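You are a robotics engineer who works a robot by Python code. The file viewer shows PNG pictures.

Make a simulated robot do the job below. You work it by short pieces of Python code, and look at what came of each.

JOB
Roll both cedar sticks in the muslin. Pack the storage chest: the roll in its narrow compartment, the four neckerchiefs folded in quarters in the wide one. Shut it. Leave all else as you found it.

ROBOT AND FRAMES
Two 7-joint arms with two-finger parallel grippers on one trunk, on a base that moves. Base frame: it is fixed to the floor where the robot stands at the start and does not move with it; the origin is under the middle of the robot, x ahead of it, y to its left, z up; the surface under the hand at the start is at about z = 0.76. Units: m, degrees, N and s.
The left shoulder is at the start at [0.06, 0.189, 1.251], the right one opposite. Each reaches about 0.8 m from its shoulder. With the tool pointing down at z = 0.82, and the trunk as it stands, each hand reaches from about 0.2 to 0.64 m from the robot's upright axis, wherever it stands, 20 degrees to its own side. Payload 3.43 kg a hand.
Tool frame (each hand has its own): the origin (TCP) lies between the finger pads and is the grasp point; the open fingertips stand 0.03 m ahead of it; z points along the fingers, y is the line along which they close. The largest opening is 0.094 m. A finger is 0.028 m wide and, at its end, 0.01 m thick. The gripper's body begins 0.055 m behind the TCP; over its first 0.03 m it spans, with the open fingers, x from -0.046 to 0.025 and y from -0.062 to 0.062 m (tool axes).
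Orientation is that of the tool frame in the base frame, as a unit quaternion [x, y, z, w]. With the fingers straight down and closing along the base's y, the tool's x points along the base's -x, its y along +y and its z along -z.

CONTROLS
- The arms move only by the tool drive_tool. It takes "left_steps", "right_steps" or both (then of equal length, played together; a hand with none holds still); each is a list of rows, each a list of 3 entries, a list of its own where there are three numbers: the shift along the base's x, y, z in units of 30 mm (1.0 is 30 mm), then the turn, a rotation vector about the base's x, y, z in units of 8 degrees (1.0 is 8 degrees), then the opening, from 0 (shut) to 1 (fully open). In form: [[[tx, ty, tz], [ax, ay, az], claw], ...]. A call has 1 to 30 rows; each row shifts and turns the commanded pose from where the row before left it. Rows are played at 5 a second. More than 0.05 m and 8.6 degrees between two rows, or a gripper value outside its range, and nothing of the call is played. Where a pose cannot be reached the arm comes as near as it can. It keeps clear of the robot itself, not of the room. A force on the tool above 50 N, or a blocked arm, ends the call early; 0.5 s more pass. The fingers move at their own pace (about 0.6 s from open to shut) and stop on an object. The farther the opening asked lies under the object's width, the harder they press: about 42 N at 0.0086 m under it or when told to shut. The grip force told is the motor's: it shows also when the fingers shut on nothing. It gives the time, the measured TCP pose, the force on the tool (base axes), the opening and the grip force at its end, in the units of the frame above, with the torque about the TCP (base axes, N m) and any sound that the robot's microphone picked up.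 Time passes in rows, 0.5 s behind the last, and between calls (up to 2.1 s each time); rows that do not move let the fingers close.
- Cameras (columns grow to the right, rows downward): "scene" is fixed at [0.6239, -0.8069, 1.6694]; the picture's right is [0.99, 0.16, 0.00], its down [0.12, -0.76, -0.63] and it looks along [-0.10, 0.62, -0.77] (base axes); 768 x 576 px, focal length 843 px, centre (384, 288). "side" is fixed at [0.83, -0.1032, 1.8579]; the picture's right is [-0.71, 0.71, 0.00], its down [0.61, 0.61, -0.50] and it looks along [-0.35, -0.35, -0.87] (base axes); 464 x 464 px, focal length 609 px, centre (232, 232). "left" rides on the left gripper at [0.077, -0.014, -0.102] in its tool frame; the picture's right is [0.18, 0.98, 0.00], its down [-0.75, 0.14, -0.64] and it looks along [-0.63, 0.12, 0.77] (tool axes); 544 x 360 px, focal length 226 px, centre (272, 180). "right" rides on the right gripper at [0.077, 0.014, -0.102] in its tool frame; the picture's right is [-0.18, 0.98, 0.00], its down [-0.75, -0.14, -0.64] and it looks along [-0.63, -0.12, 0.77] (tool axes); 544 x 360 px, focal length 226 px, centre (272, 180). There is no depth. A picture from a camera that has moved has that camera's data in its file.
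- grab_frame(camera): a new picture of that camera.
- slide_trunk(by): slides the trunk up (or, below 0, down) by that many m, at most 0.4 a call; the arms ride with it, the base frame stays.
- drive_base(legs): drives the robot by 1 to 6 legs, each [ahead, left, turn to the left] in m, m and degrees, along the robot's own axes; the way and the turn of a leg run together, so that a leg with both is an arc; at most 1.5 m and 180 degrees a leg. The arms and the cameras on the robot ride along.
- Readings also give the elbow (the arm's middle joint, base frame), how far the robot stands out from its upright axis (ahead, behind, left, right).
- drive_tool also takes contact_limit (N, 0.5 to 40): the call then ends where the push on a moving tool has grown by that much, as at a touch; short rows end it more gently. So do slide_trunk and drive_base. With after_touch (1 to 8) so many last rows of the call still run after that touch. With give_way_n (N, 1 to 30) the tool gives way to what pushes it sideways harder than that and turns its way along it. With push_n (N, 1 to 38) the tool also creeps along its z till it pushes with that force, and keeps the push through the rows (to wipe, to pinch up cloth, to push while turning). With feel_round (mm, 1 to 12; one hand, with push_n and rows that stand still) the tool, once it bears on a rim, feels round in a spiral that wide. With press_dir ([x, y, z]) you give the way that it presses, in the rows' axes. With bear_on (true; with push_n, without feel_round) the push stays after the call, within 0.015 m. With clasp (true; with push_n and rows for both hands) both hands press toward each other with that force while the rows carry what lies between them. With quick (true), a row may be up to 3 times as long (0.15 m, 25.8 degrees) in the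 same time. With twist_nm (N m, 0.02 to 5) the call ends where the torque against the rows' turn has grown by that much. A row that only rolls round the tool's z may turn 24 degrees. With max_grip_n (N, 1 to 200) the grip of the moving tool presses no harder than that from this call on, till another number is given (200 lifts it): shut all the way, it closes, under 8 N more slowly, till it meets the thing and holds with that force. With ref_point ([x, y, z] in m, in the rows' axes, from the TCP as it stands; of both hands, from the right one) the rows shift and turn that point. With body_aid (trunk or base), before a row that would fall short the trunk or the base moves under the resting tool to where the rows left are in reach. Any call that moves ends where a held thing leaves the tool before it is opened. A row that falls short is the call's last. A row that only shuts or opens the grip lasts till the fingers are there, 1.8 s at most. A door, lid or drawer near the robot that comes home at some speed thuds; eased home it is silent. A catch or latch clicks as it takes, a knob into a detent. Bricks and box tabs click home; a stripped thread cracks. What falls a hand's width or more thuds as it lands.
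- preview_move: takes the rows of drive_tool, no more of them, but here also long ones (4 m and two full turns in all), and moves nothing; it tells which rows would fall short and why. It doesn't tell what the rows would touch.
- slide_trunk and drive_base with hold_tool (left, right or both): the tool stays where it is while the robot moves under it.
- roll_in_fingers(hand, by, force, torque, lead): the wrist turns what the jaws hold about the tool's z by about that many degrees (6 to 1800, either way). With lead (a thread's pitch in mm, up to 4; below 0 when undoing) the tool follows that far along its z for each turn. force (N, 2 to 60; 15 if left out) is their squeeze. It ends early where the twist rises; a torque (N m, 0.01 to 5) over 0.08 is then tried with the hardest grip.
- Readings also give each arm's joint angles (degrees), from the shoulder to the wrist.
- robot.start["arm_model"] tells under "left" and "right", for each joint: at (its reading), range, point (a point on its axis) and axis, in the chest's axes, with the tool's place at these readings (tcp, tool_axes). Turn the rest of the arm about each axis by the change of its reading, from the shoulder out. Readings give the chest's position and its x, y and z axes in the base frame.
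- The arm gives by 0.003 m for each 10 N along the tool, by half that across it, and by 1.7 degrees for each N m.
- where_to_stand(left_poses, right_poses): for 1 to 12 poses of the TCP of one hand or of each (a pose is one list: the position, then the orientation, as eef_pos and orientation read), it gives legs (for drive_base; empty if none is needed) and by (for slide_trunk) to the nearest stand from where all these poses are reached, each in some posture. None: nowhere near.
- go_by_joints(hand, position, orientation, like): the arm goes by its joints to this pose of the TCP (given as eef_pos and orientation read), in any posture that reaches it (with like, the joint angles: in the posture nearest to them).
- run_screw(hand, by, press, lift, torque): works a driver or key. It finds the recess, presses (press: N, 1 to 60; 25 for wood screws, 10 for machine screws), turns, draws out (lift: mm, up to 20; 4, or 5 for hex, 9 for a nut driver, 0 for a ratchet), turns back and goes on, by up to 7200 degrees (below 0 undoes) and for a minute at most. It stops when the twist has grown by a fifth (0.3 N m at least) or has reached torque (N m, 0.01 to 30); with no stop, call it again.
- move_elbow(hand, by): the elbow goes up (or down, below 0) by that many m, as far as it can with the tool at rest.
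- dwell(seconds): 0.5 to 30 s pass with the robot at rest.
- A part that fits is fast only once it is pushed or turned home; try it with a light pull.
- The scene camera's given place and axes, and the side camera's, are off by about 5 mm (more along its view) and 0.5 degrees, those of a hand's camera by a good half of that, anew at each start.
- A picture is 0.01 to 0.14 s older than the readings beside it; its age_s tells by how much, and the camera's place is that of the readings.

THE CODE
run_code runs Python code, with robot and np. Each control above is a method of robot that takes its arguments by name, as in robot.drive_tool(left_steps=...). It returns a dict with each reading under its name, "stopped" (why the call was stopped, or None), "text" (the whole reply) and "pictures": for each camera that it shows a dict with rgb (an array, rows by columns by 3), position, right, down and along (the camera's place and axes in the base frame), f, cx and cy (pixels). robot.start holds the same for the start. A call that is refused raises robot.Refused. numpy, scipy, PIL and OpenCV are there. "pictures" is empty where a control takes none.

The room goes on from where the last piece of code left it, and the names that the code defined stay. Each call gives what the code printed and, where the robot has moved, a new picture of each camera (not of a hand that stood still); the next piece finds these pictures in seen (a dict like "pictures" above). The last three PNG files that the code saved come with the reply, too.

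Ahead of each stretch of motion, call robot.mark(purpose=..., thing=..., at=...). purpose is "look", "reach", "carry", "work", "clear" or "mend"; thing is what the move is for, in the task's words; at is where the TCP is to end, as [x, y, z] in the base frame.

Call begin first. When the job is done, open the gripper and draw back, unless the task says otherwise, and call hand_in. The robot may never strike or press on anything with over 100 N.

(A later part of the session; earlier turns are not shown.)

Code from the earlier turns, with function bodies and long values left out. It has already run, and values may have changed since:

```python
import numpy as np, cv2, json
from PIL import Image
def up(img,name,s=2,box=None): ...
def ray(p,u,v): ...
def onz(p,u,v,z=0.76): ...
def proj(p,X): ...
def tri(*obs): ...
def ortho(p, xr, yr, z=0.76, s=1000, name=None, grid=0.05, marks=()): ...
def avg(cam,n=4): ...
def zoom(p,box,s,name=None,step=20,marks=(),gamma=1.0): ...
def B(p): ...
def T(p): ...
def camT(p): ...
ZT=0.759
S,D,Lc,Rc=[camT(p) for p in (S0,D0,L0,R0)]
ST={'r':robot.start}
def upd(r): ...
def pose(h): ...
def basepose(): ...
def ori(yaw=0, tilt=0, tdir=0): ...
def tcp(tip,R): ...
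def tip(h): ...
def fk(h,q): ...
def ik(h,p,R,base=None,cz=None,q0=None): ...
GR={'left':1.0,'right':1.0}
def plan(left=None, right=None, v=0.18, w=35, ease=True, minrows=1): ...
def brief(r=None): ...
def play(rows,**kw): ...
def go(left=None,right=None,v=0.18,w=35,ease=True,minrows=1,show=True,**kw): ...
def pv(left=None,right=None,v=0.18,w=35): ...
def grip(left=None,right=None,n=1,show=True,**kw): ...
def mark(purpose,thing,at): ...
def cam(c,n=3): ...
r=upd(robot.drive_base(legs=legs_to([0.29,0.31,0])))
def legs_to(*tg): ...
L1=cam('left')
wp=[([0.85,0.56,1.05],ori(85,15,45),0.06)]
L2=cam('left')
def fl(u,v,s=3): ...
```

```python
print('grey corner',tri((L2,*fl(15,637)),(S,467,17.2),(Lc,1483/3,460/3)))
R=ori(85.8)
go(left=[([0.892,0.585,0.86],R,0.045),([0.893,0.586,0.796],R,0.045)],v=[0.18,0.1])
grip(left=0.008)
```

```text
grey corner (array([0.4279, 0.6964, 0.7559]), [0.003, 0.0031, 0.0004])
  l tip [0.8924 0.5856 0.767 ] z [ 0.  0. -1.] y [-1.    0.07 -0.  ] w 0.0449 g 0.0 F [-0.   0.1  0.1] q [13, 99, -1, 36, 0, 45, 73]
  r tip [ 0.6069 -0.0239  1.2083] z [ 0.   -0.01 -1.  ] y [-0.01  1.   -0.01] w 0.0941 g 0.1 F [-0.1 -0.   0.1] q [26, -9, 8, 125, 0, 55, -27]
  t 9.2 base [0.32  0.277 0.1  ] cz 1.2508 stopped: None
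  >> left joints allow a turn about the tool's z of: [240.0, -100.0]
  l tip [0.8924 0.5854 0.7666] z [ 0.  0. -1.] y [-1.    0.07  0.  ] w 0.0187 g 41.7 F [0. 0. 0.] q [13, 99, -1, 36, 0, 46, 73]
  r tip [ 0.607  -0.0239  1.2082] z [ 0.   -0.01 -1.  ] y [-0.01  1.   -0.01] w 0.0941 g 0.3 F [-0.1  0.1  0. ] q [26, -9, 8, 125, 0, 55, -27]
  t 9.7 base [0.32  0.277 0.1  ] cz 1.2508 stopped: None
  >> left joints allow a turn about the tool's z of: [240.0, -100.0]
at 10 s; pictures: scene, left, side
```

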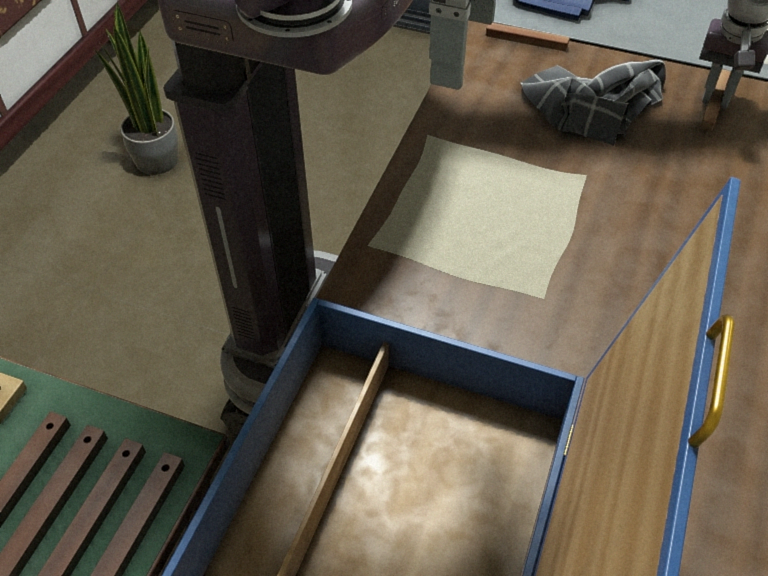

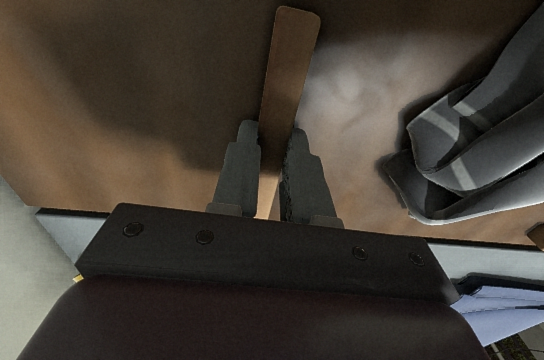

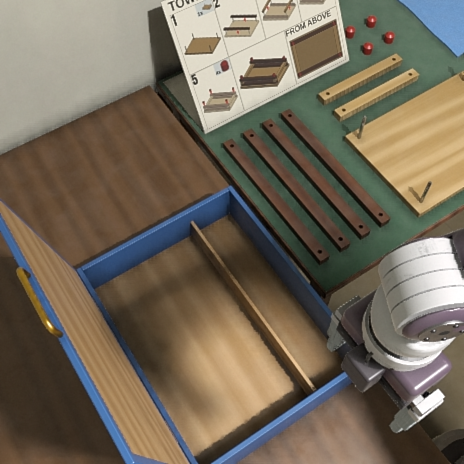

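```python
Lx=camT(seen['left']); print('end',onz(Lx,299,9,0.778), tip('left'))
R=ori(89)
wp=[([0.87,0.55,0.87],ori(86)),([0.70,0.36,0.89],ori(88)),([0.56,0.23,0.86],R),([0.543,0.217,0.812],R)]
pv(left=wp)
mark('carry','cedar stick',[0.543,0.217,0.798])
go(left=wp,v=[0.15,0.2,0.2,0.1])
r=go(left=[([0.543,0.217,0.792],R)],v=0.025,contact_limit=3)
```

```text
end [0.8899 0.5117 0.778 ] [0.8924 0.5854 0.7666]
18 rows: every row is in reach
  l tip [0.5421 0.2163 0.7827] z [ 0.  0. -1.] y [-1.    0.02 -0.  ] w 0.0187 g 42.2 F [ 0.  -0.2 -0.1] q [-57, 61, 30, 96, 2, -7, 143]
  r tip [ 0.6064 -0.0256  1.2081] z [ 0. -0. -1.] y [-0.01  1.   -0.  ] w 0.0941 g 0.1 F [ 0.  -0.1  0.1] q [26, -9, 9, 124, 0, 56, -26]
  t 14.2 base [0.32  0.277 0.1  ] cz 1.251 stopped: None
  >> left joints allow a turn about the tool's z of: [310.0, -30.0]
  l tip [0.5435 0.2176 0.7689] z [ 0.01 -0.   -1.  ] y [-1.    0.01 -0.01] w 0.0187 g 42.0 F [-0.1 -0.2  0.2] q [-57, 64, 30, 94, 1, -8, 144]
  r tip [ 0.6067 -0.0255  1.2081] z [ 0. -0. -1.] y [-0.01  1.   -0.  ] w 0.0941 g 0.0 F [-0.   0.1  0. ] q [26, -9, 9, 124, 0, 56, -26]
  t 15.8 base [0.32  0.277 0.1  ] cz 1.251 stopped: stopped in row 6 (left hand): the force on the tool changed by as much as was asked; the commanded pose now lies on the row's line, as far along as the tool got
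  >> left joints allow a turn about the tool's z of: [360.0, -20.0] | stopped in row 6 (left hand): the force on the tool changed by as much as was asked; the commanded pose now lies on the row's line, as far along as the tool got
at 16 s; pictures: scene, left, side
```

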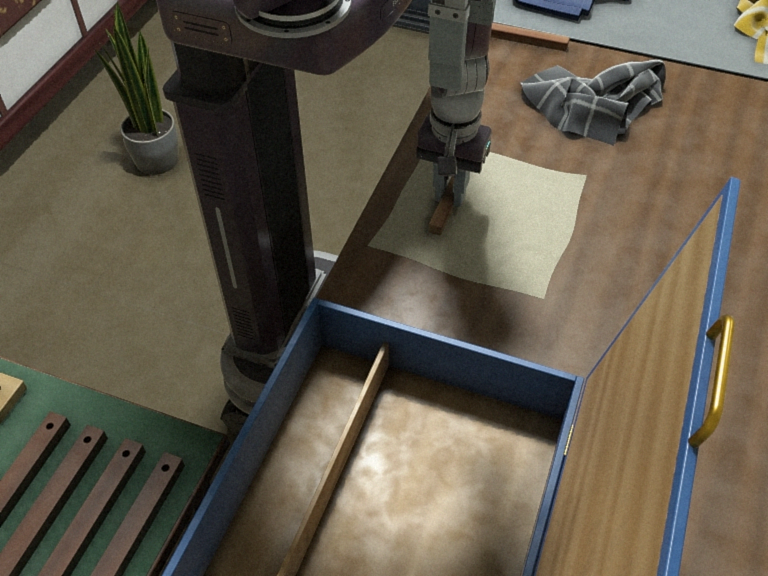

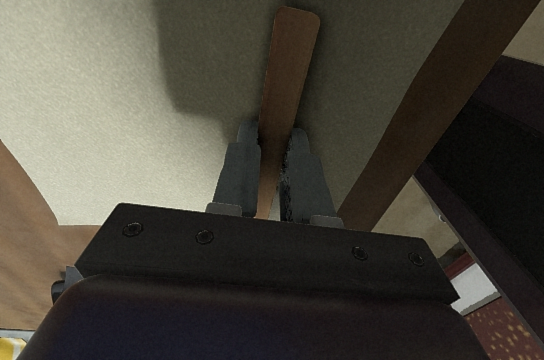

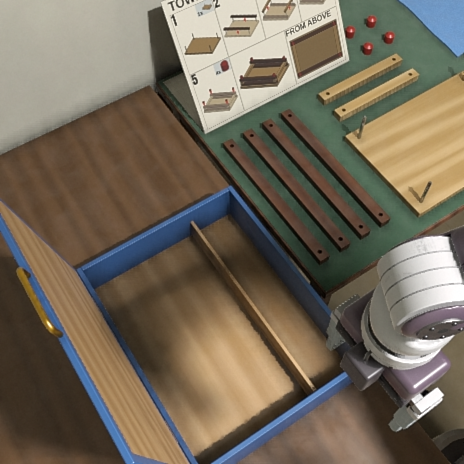

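```python
mark('clear','cedar stick',[0.543,0.217,0.85])
grip(left=0.036,show=False)
mark('reach','second cedar stick',[0.552,0.653,0.80])
go(left=[([0.543,0.22,0.85],ori(89)),([0.55,0.40,0.91],ori(50)),([0.552,0.645,0.90],ori(2),0.04),([0.552,0.653,0.85],ori(1.5),0.04)],v=[0.15,0.22,0.22,0.12],w=40)
L3=cam('left')
ortho(L3,(0.44,0.68),(0.56,0.74),z=0.778,name='a.png',s=3500,grid=0.02)
```

```text
l tip [0.5515 0.6528 0.8204] z [-0.  0. -1.] y [-0.03  1.    0.  ] w 0.0386 g 0.1 F [ 0.1  0.1 -0.1] q [47, 50, 38, 106, 1, -13, -46]
  r tip [ 0.6066 -0.0238  1.2086] z [ 0.   -0.01 -1.  ] y [-0.01  1.   -0.01] w 0.0941 g 0.1 F [ 0.1 -0.1  0.1] q [26, -9, 9, 124, 0, 56, -26]
  t 20.9 base [0.32  0.277 0.1  ] cz 1.251 stopped: None
  >> left joints allow a turn about the tool's z of: [120.0, -220.0]
at 21 s; pictures: scene, left, side, a.png
```

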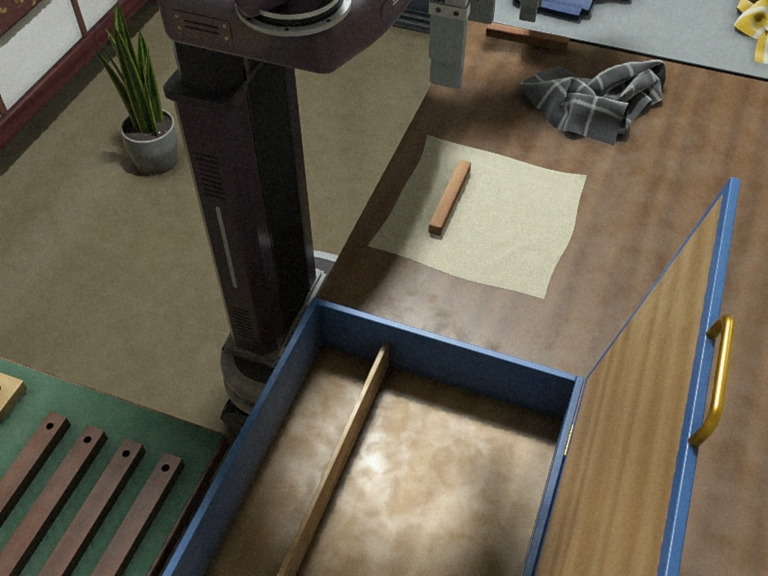

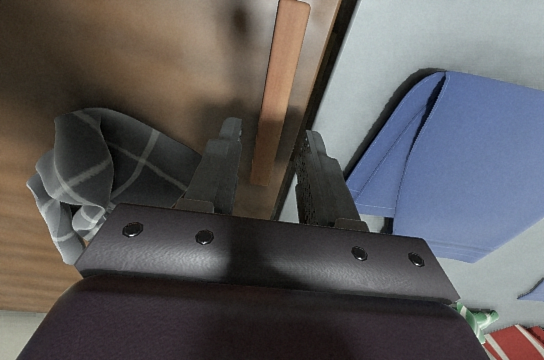

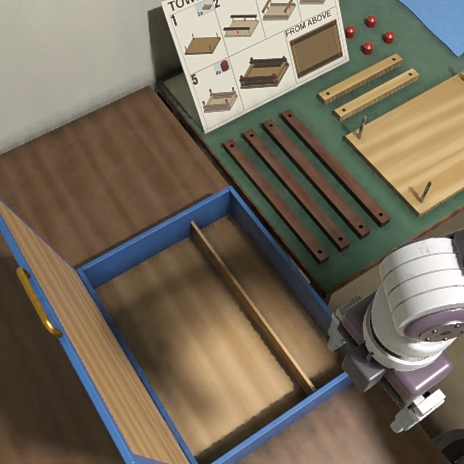

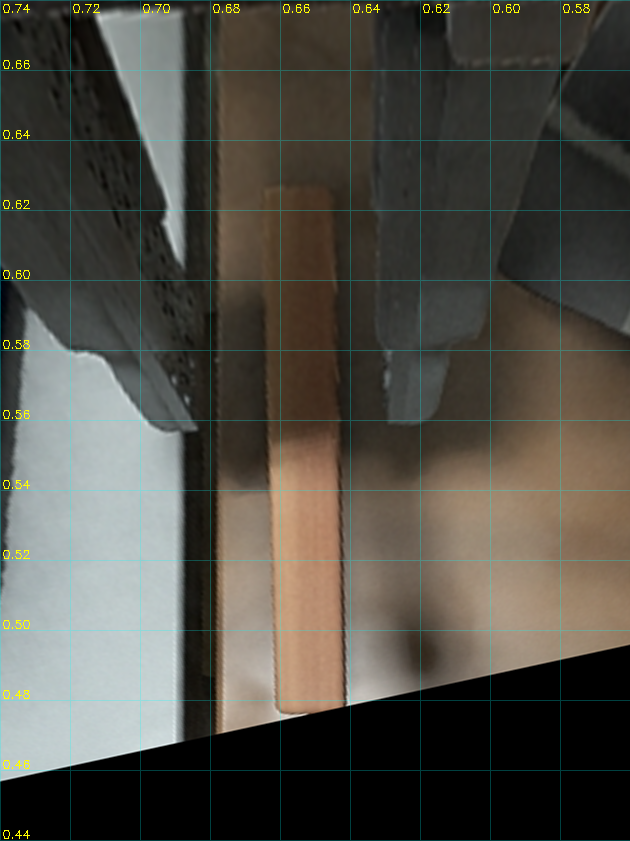

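```python
go(left=[([0.551,0.653,0.8015],ori(1.3),0.036)],v=0.08,show=False)
grip(left=0.008)
if ST['r']['left_width']>0.015:
    R=ori(89)
    mark('carry','second cedar stick',[0.565,0.217,0.814])
    go(left=[([0.55,0.645,0.89],ori(3)),([0.555,0.42,0.91],ori(50)),([0.565,0.225,0.87],R),([0.565,0.217,0.822],R)],v=[0.15,0.2,0.2,0.08],w=40)
    L3=cam('left')
    ortho(L3,(0.44,0.68),(0.1,0.32),z=0.781,name='a.png',s=3500,grid=0.02)
```

```text
l tip [0.5508 0.6527 0.7713] z [-0.01 -0.   -1.  ] y [-0.02  1.   -0.  ] w 0.0187 g 42.4 F [ 0.1  0.  -0.1] q [47, 59, 38, 97, 1, -14, -47]
  r tip [ 0.6067 -0.0237  1.2087] z [ 0.   -0.01 -1.  ] y [-0.01  1.   -0.01] w 0.0941 g 0.1 F [-0.1 -0.1  0.1] q [26, -9, 9, 124, 0, 56, -26]
  t 22.9 base [0.32  0.277 0.1  ] cz 1.2509 stopped: None
  >> left joints allow a turn about the tool's z of: [120.0, -360.0]
  l tip [0.5648 0.217  0.7925] z [-0.    0.01 -1.  ] y [-1.    0.02  0.  ] w 0.0187 g 42.0 F [ 0.3 -0.   0.1] q [-53, 59, 31, 94, 3, -4, 139]
  r tip [ 0.6064 -0.0254  1.2082] z [ 0. -0. -1.] y [-0.01  1.   -0.  ] w 0.0941 g 0.1 F [0.2 0.  0.3] q [26, -10, 10, 124, 0, 56, -26]
  t 27.8 base [0.32  0.277 0.1  ] cz 1.2511 stopped: None
  >> left joints allow a turn about the tool's z of: [360.0, -190.0]
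at 28 s; pictures: scene, left, side, a.png
```

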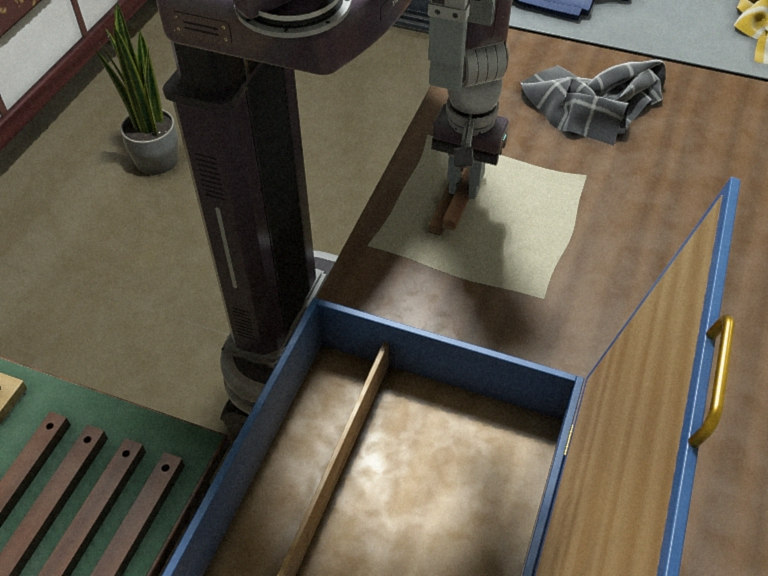

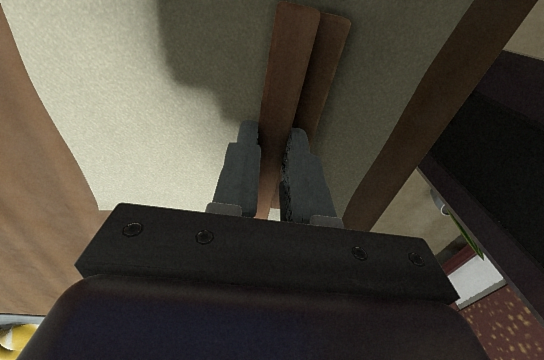

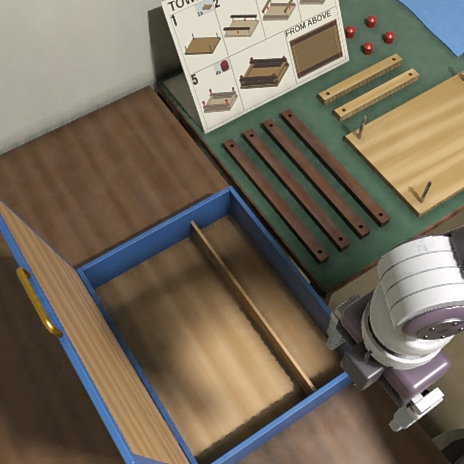

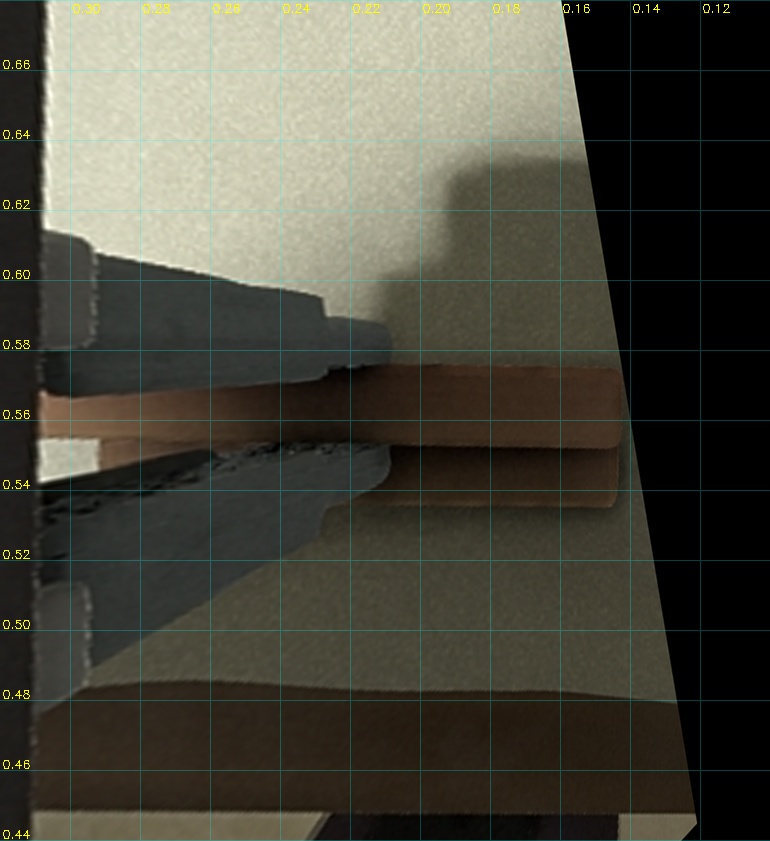

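```python
go(left=[([0.5662,0.217,0.813],ori(89))],v=0.025,contact_limit=2)
mark('clear','second cedar stick',[0.55,0.27,0.90])
grip(left=0.034,show=False)
go(left=[([0.565,0.22,0.86],ori(89)),([0.55,0.29,0.91],ori(60))],v=0.15)
S1=cam('scene'); zoom(S1,(350,120,600,310),5,'a.png')
print(robot.preview_move(**plan(left=[([0.50,0.30,0.88],ori(0)),([0.47,0.30,0.79],ori(0))],right=[([0.50,0.13,0.95],ori(0)),([0.47,0.13,0.79],ori(0))],v=0.2))['text'])
```

```text
l tip [0.5669 0.2169 0.7823] z [ 0.  0. -1.] y [-1.    0.02 -0.  ] w 0.0187 g 42.2 F [ 0.2 -0.1  0. ] q [-53, 60, 31, 92, 0, -4, 141]
  r tip [ 0.6065 -0.0257  1.2081] z [ 0. -0. -1.] y [-0.01  1.   -0.  ] w 0.0941 g 0.1 F [0.3 0.1 0.2] q [26, -10, 10, 124, 0, 56, -26]
  t 28.7 base [0.32  0.277 0.1  ] cz 1.2511 stopped: None
  >> left joints allow a turn about the tool's z of: [360.0, -190.0]
  l tip [0.5493 0.2902 0.8802] z [-0.   -0.01 -1.  ] y [-0.86  0.5  -0.  ] w 0.0336 g 0.0 F [ 0.   0.  -0.3] q [-45, 36, 39, 115, -2, -10, 107]
  r tip [ 0.6065 -0.0253  1.2083] z [ 0. -0. -1.] y [-0.01  1.   -0.  ] w 0.0941 g 0.1 F [0.2 0.  0.1] q [26, -10, 10, 124, 0, 56, -26]
  t 31.1 base [0.32  0.277 0.1  ] cz 1.2511 stopped: None
  >> left joints allow a turn about the tool's z of: [360.0, -60.0]
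left hand would fall short: row 8, 9, 10, 11, 12, 13, 14 (row 8: the arm would meet the robot's body; short by 0.008 m and 6.0 degrees; the last pose is in reach with the trunk moved by -0.4 m; with body_aid the robot looks for a place from which the rows are in reach)
right hand would fall short: row 5, 6, 7, 8, 9, 10, 11, 12, 13, 14 (row 5: the arm would meet the robot's body; short by 0.011 m and 0.0 degrees; the last pose is in reach with the trunk moved by 0.05 m; with body_aid the robot looks for a place from which the rows are in reach)
at 31 s; pictures: scene, left, side, a.png
```

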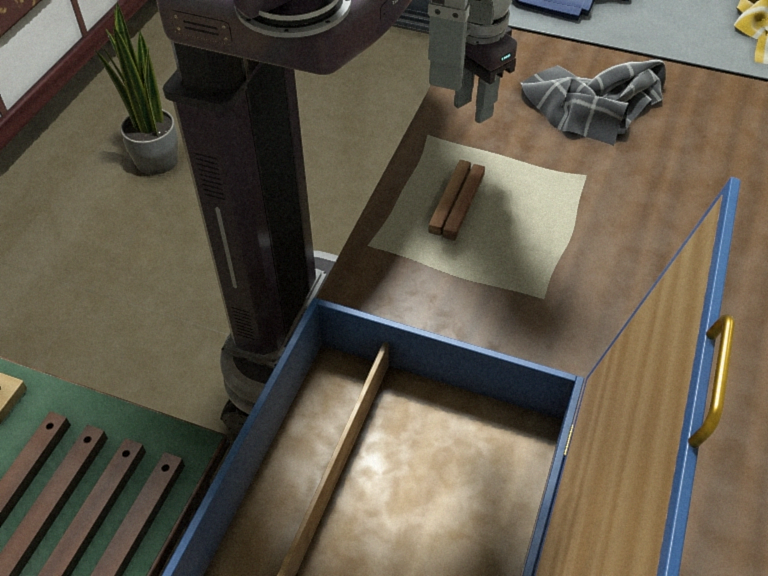

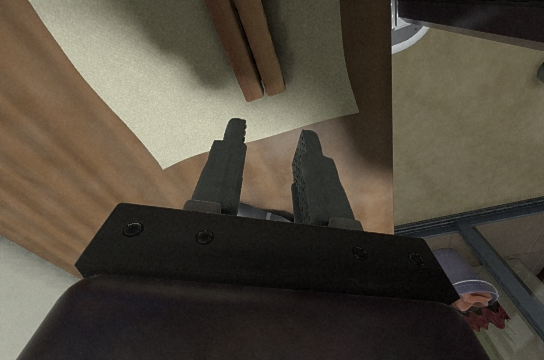

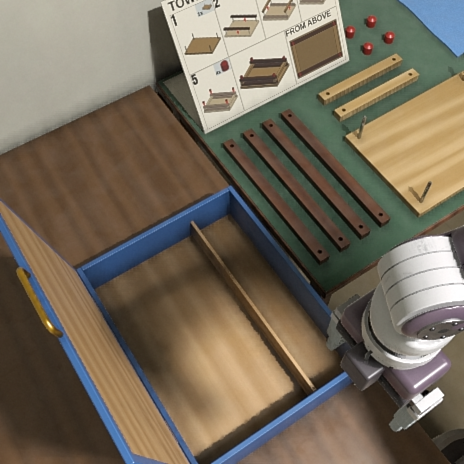

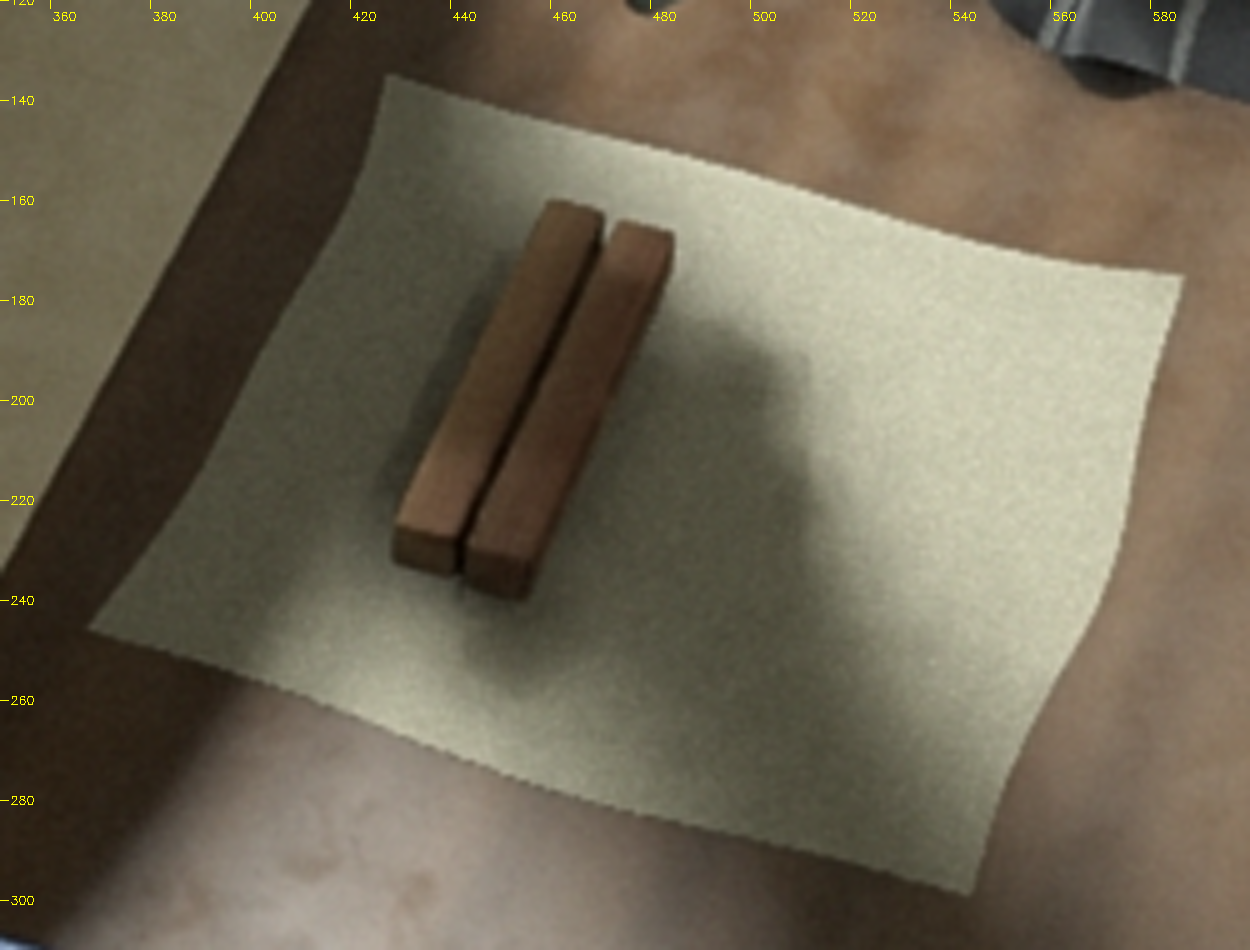

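```python
mark('reach','muslin near corners',[0.472,0.326,0.83])
r=upd(robot.drive_base(legs=legs_to([0.18,0.217,0]),hold_tool='left')); brief()
wl=[([0.50,0.32,0.89],ori(15),0.036),([0.472,0.326,0.835],ori(0),0.036)]
wr=[([0.47,0.08,0.97],ori(0),0.05),([0.468,0.114,0.835],ori(0),0.036)]
pv(wl,wr)
```

```text
l tip [0.5493 0.2908 0.8797] z [-0. -0. -1.] y [-0.86  0.5   0.  ] w 0.0336 g 0.0 F [-0.2  0.1 -0.1] q [-23, 53, 11, 117, -18, -1, 100]
  r tip [ 0.4884 -0.0753  1.2084] z [ 0. -0. -1.] y [-0.01  1.   -0.  ] w 0.0941 g 0.1 F [ 0.1 -0.2  0.1] q [26, -10, 10, 124, 0, 56, -26]
  t 34.2 base [0.201 0.229 0.1  ] cz 1.2512 stopped: None
  >> cut short: leg 1
14 rows: right hand would fall short: row 9, 10, 11, 12, 13, 14 (row 9: the arm would meet the robot's body; short by 0.011 m and 0.0 degrees; another posture of the arm reaches the last pose; with body_aid the robot looks for a place from which the rows are in reach)
at 34 s; pictures: scene, right, side
```

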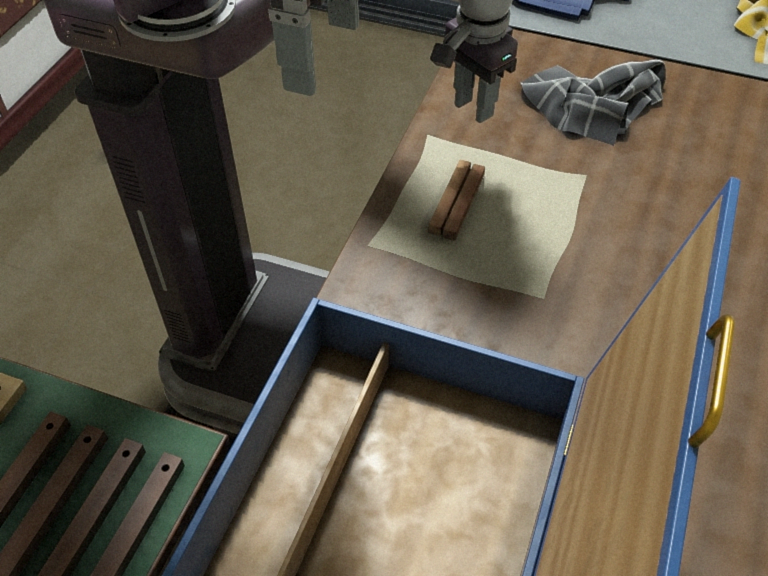

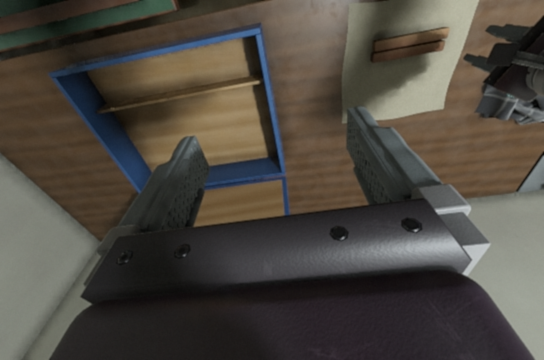

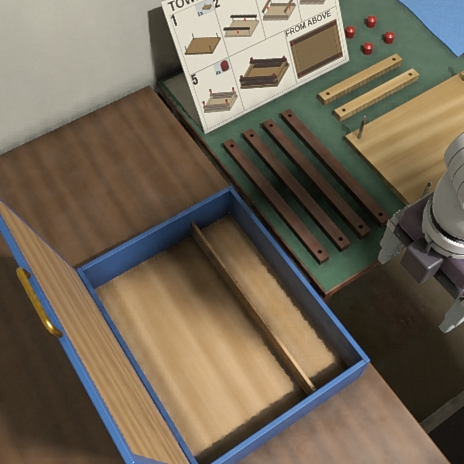

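```python
wl=[([0.51,0.32,0.89],ori(15),0.036),([0.472,0.326,0.835],ori(0),0.036)]
for mid in ([0.53,0.06,0.98],[0.56,0.08,0.92]):
  for yw in (0,20,45):
    wr=[(mid,ori(yw),0.05),([0.468,0.114,0.835],ori(yw),0.036)]
    print(mid,yw); pv(None,wr)
pv(wl,None)
print(ik('right',[0.468,0.114,0.835],ori(0)))
```

```text
[0.53, 0.06, 0.98] 0
14 rows: every row is in reach
[0.53, 0.06, 0.98] 20
14 rows: every row is in reach
[0.53, 0.06, 0.98] 45
14 rows: every row is in reach
[0.56, 0.08, 0.92] 0
15 rows: every row is in reach
[0.56, 0.08, 0.92] 20
15 rows: every row is in reach
[0.56, 0.08, 0.92] 45
15 rows: every row is in reach
10 rows: every row is in reach
(array([-19.,  46.,  52., 100.,  -0., -17.,  20.]), 0.0, 0.0)
at 34 s; pictures: scene, side
```

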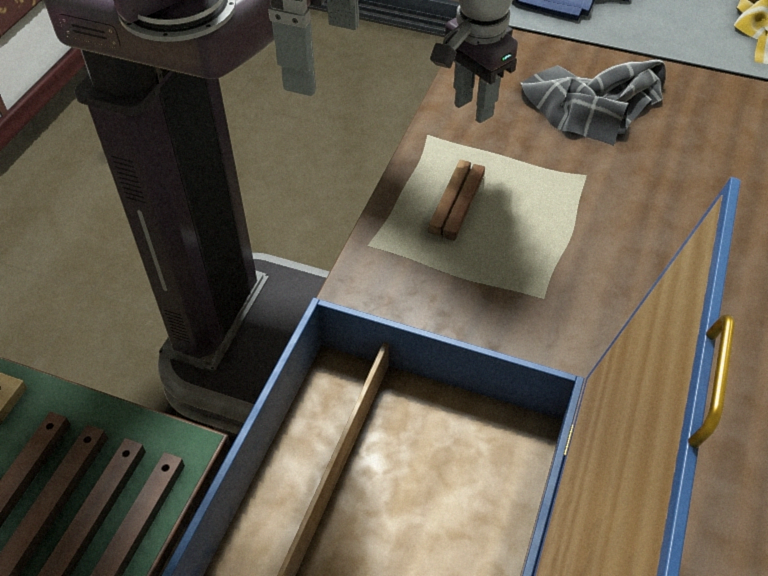

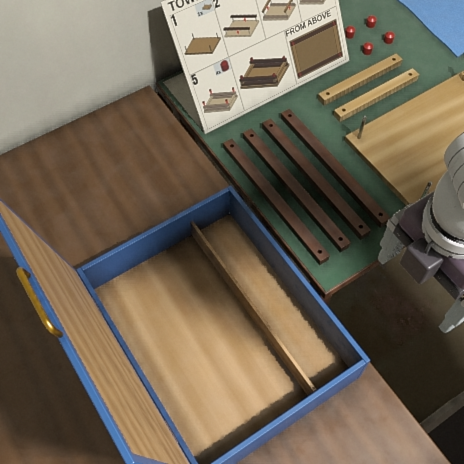

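```python
wl=[([0.51,0.32,0.89],ori(15),0.036),([0.472,0.326,0.825],ori(0),0.036)]
wr=[([0.53,0.06,0.98],ori(0),0.05),([0.468,0.114,0.825],ori(0),0.036)]
go(wl,wr)
def both(z=ZT,half=0.07,s=4000,name='a.png',hs=('left','right'),grid=0.01,gamma=1):
    ims=[]
    for h in hs:
        c=cam(h); t=tip(h); R=pose(h)[1]; w=ST['r'][h+'_width']
        if gamma!=1: c['rgb']=(255*(c['rgb']/255.)**gamma).astype(np.uint8)
        t0=np.round(t,2)
        im=ortho(c,(t0[0]-half,t0[0]+half),(t0[1]-half,t0[1]+half),z=z,s=s,grid=grid*2)
        for sg in (1,-1):
            q=[t+R[:,1]*sg*(w/2+b)+R[:,0]*a for a,b in ((-.014,0),(.014,0),(.014,.01),(-.014,.01))]
            pts=np.array([[(t0[1]+half-x[1])*s,(t0[0]+half-x[0])*s] for x in q]).astype(np.int32)
            cv2.polylines(im,[pts],True,(255,0,0),1)
        ims.append(im[:int(2*half*s),:int(2*half*s)])
    Image.fromarray(np.hstack(ims)).save(name)
both()
```

```text
l tip [0.4723 0.3262 0.7949] z [-0. -0. -1.] y [-0.  1. -0.] w 0.0367 g 0.1 F [ 0.2 -0.1  0. ] q [-23, 24, 90, 66, -42, 0, 65]
  r tip [0.4674 0.1153 0.795 ] z [ 0.  0. -1.] y [0. 1. 0.] w 0.037 g 0.0 F [ 0.1 -0.2 -0.1] q [-20, 54, 42, 106, 0, -21, 21]
  t 38.9 base [0.201 0.229 0.1  ] cz 1.2517 stopped: None
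  >> left joints allow a turn about the tool's z of: [360.0, -310.0] | right joints allow a turn about the tool's z of: [310.0, -350.0]
at 39 s; pictures: scene, right, left, side, a.png
```

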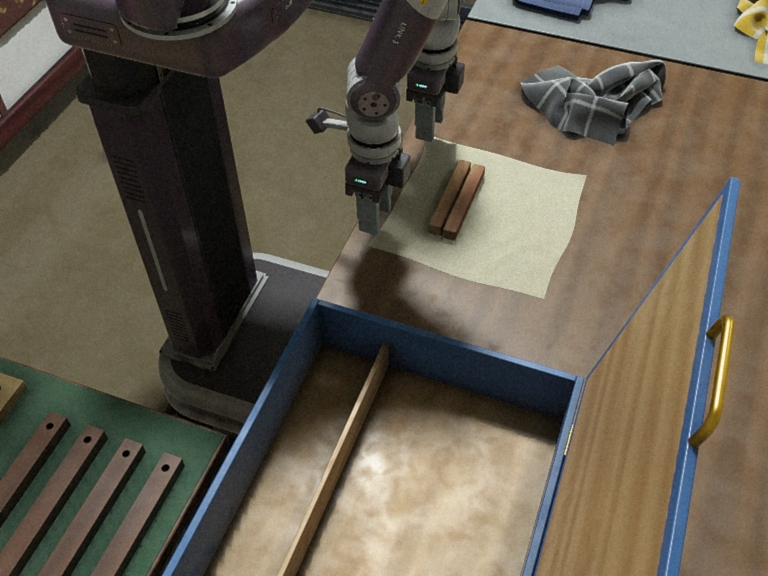

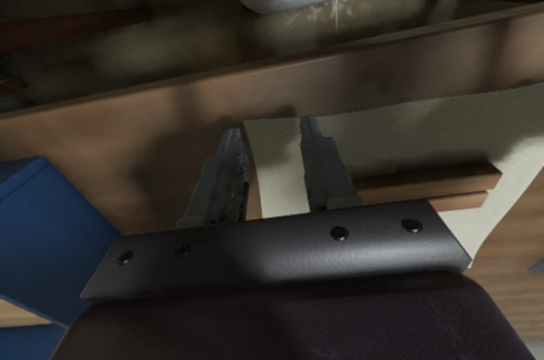

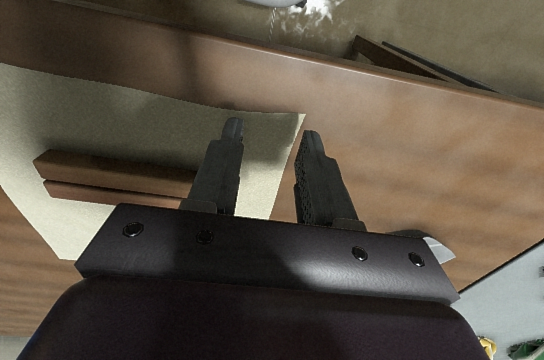

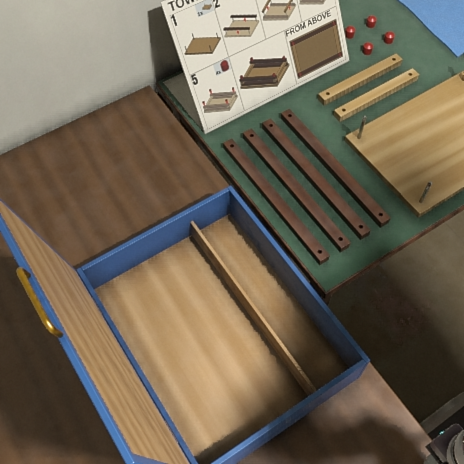

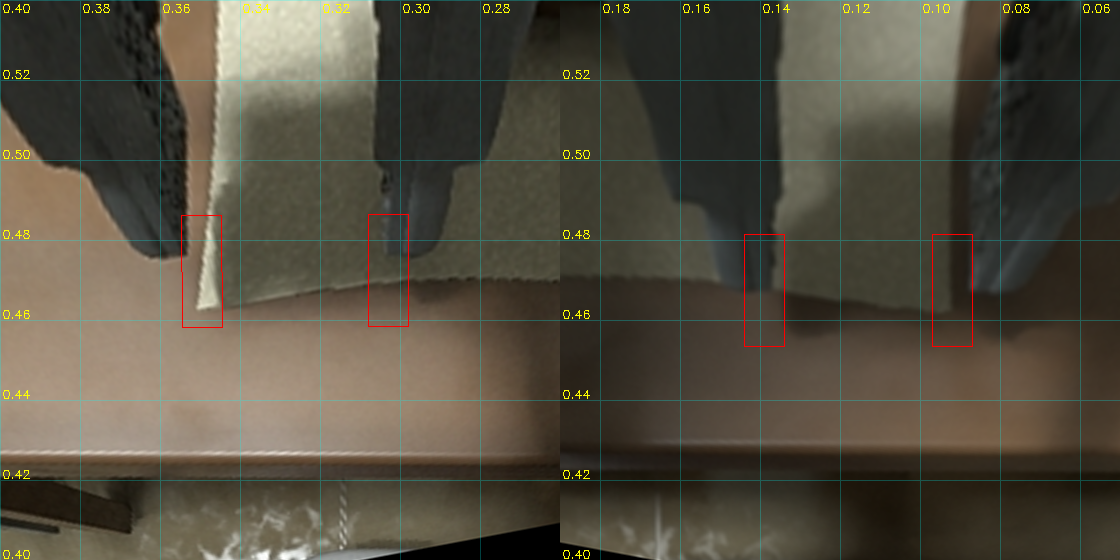

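```python
mark('reach','muslin near corners',[0.474,0.322,0.79])
go([([0.474,0.322,0.797],ori(0))],[([0.472,0.118,0.797],ori(0))],v=0.08,show=False)
go([([0.474,0.322,0.787],ori(0))],[([0.472,0.118,0.787],ori(0))],v=0.025,contact_limit=2.5)
def pinch(dl=None,dr=None,n=4,push=4):
    rows={}
    for h,d in (('left',dl),('right',dr)):
        if d is None: continue
        g=GR[h]
        rows[h+'_steps']=[[(B(d)/n/0.03).tolist(),[0,0,0],float(g*(1-(i+1)/n))] for i in range(n)]+[[[0,0,0],[0,0,0],0.0]]*2
    r=play(rows,push_n=push); brief(r); return r
mark('work','muslin near edge',[0.474,0.308,0.79])
pinch([0,-0.014,0],[0,0.014,0])
def hands(name='a.png',box=(172,40,372,220),s=4,gamma=0.7,hs=('left','right')):
    ims=[]
    for h in hs:
        im=avg(h,3)['rgb'][box[1]:box[3],box[0]:box[2]][::-1,::-1]
        ims.append(cv2.resize((255*(im/255.)**gamma).astype(np.uint8),None,fx=s,fy=s,interpolation=cv2.INTER_CUBIC))
    Image.fromarray(np.hstack(ims)).save(name)
hands()
```

```text
l tip [0.4746 0.3217 0.7606] z [-0. -0. -1.] y [-0.  1. -0.] w 0.0357 g 0.0 F [-0.  -0.4  0.7] q [-24, 33, 91, 56, -40, 0, 64]
  r tip [0.4722 0.1181 0.7616] z [-0. -0. -1.] y [ 0.  1. -0.] w 0.034 g 0.1 F [ 0.2 -0.2  0.4] q [-21, 61, 41, 99, 0, -21, 21]
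  t 41.4 base [0.201 0.229 0.1  ] cz 1.2516 stopped: stopped in row 2 (right hand): the force on the tool changed by as much as was asked; the commanded pose now lies on the row's line, as far along as the tool got
  >> left joints allow a turn about the tool's z of: [360.0, -310.0] | right joints allow a turn about the tool's z of: [150.0, -190.0] | stopped in row 2 (right hand): the force on the tool changed by as much as was asked; the commanded pose now lies on the row's line, as far along as the tool got
  l tip [0.4731 0.308  0.7603] z [-0.    0.01 -1.  ] y [-0.    1.    0.01] w 0.0021 g 13.0 F [0.2 0.4 1.8] q [-27, 34, 90, 56, -38, 0, 66]
  r tip [0.4722 0.1318 0.7612] z [ 0.  0. -1.] y [0. 1. 0.] w 0.0067 g 13.8 F [ 0.2 -0.2  3.4] q [-24, 61, 40, 98, 0, -20, 24]
  t 43.1 base [0.201 0.229 0.1  ] cz 1.2518 stopped: None
  >> left joints allow a turn about the tool's z of: [360.0, -310.0] | right joints allow a turn about the tool's z of: [140.0, -190.0]
at 43 s; pictures: scene, right, left, side, a.png
```

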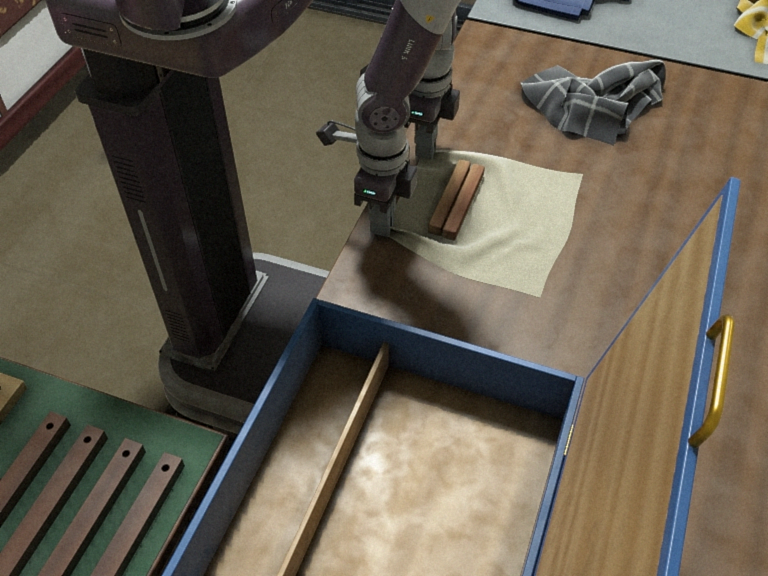

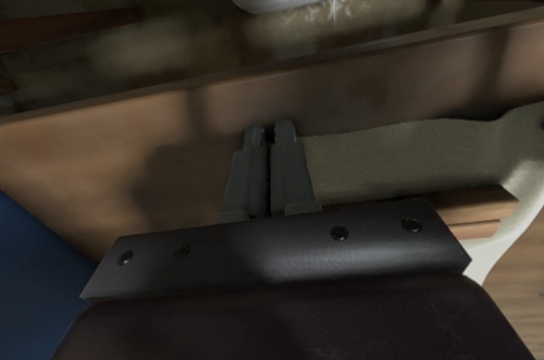

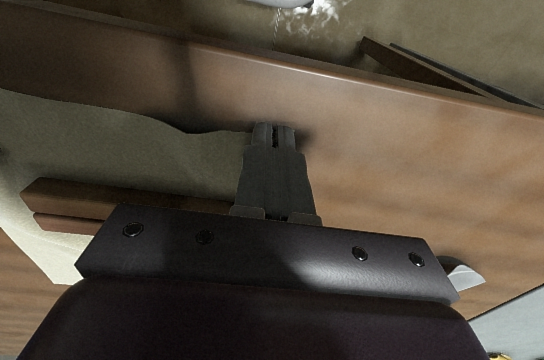

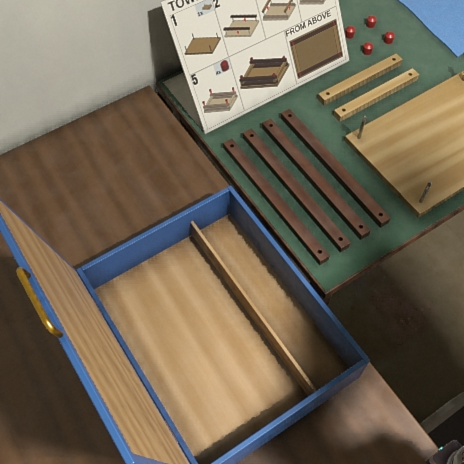

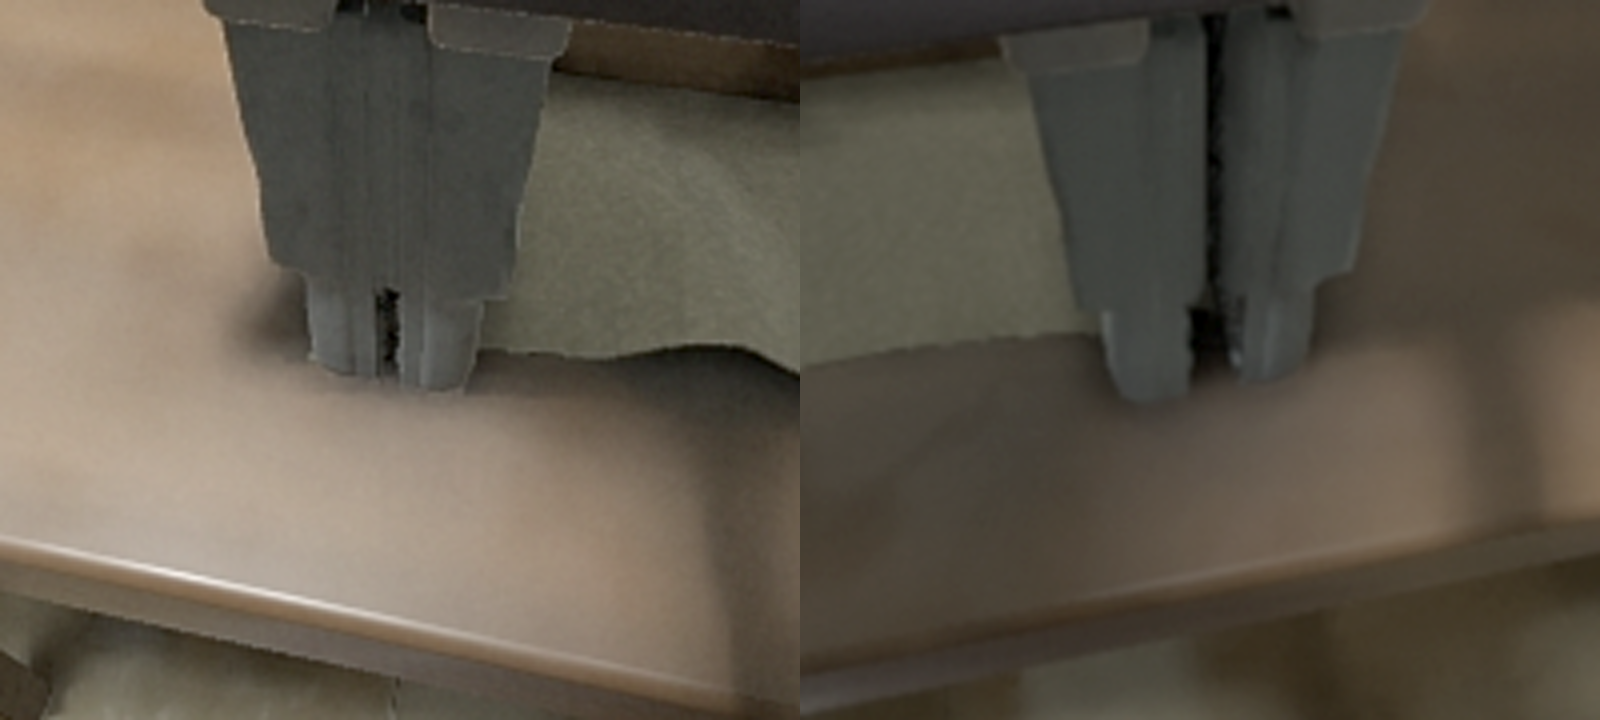

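```python
mark('work','muslin near edge',[0.522,0.31,0.838])
go([([0.479,0.310,0.812],),([0.496,0.312,0.830],),([0.520,0.313,0.838],)],[([0.478,0.130,0.812],),([0.495,0.128,0.830],),([0.519,0.127,0.838],)],v=0.07)
hands(box=(122,40,422,220),s=3)
zoom(cam('scene'),(350,90,600,310),4,'b.png',gamma=0.8)
```

```text
l tip [0.5209 0.3136 0.8067] z [-0.  0. -1.] y [-0.  1.  0.] w 0.0021 g 12.8 F [ 0.   0.  -0.3] q [-22, 36, 66, 78, -39, 0, 61]
  r tip [0.5189 0.1269 0.8072] z [-0. -0. -1.] y [ 0.  1. -0.] w 0.0067 g 13.2 F [-0.1 -0.  -0.1] q [-19, 53, 36, 101, 0, -10, 19]
  t 44.9 base [0.201 0.229 0.1  ] cz 1.2517 stopped: None
  >> left joints allow a turn about the tool's z of: [350.0, -310.0] | right joints allow a turn about the tool's z of: [150.0, -190.0]
at 45 s; pictures: scene, right, left, side, a.png, b.png
```

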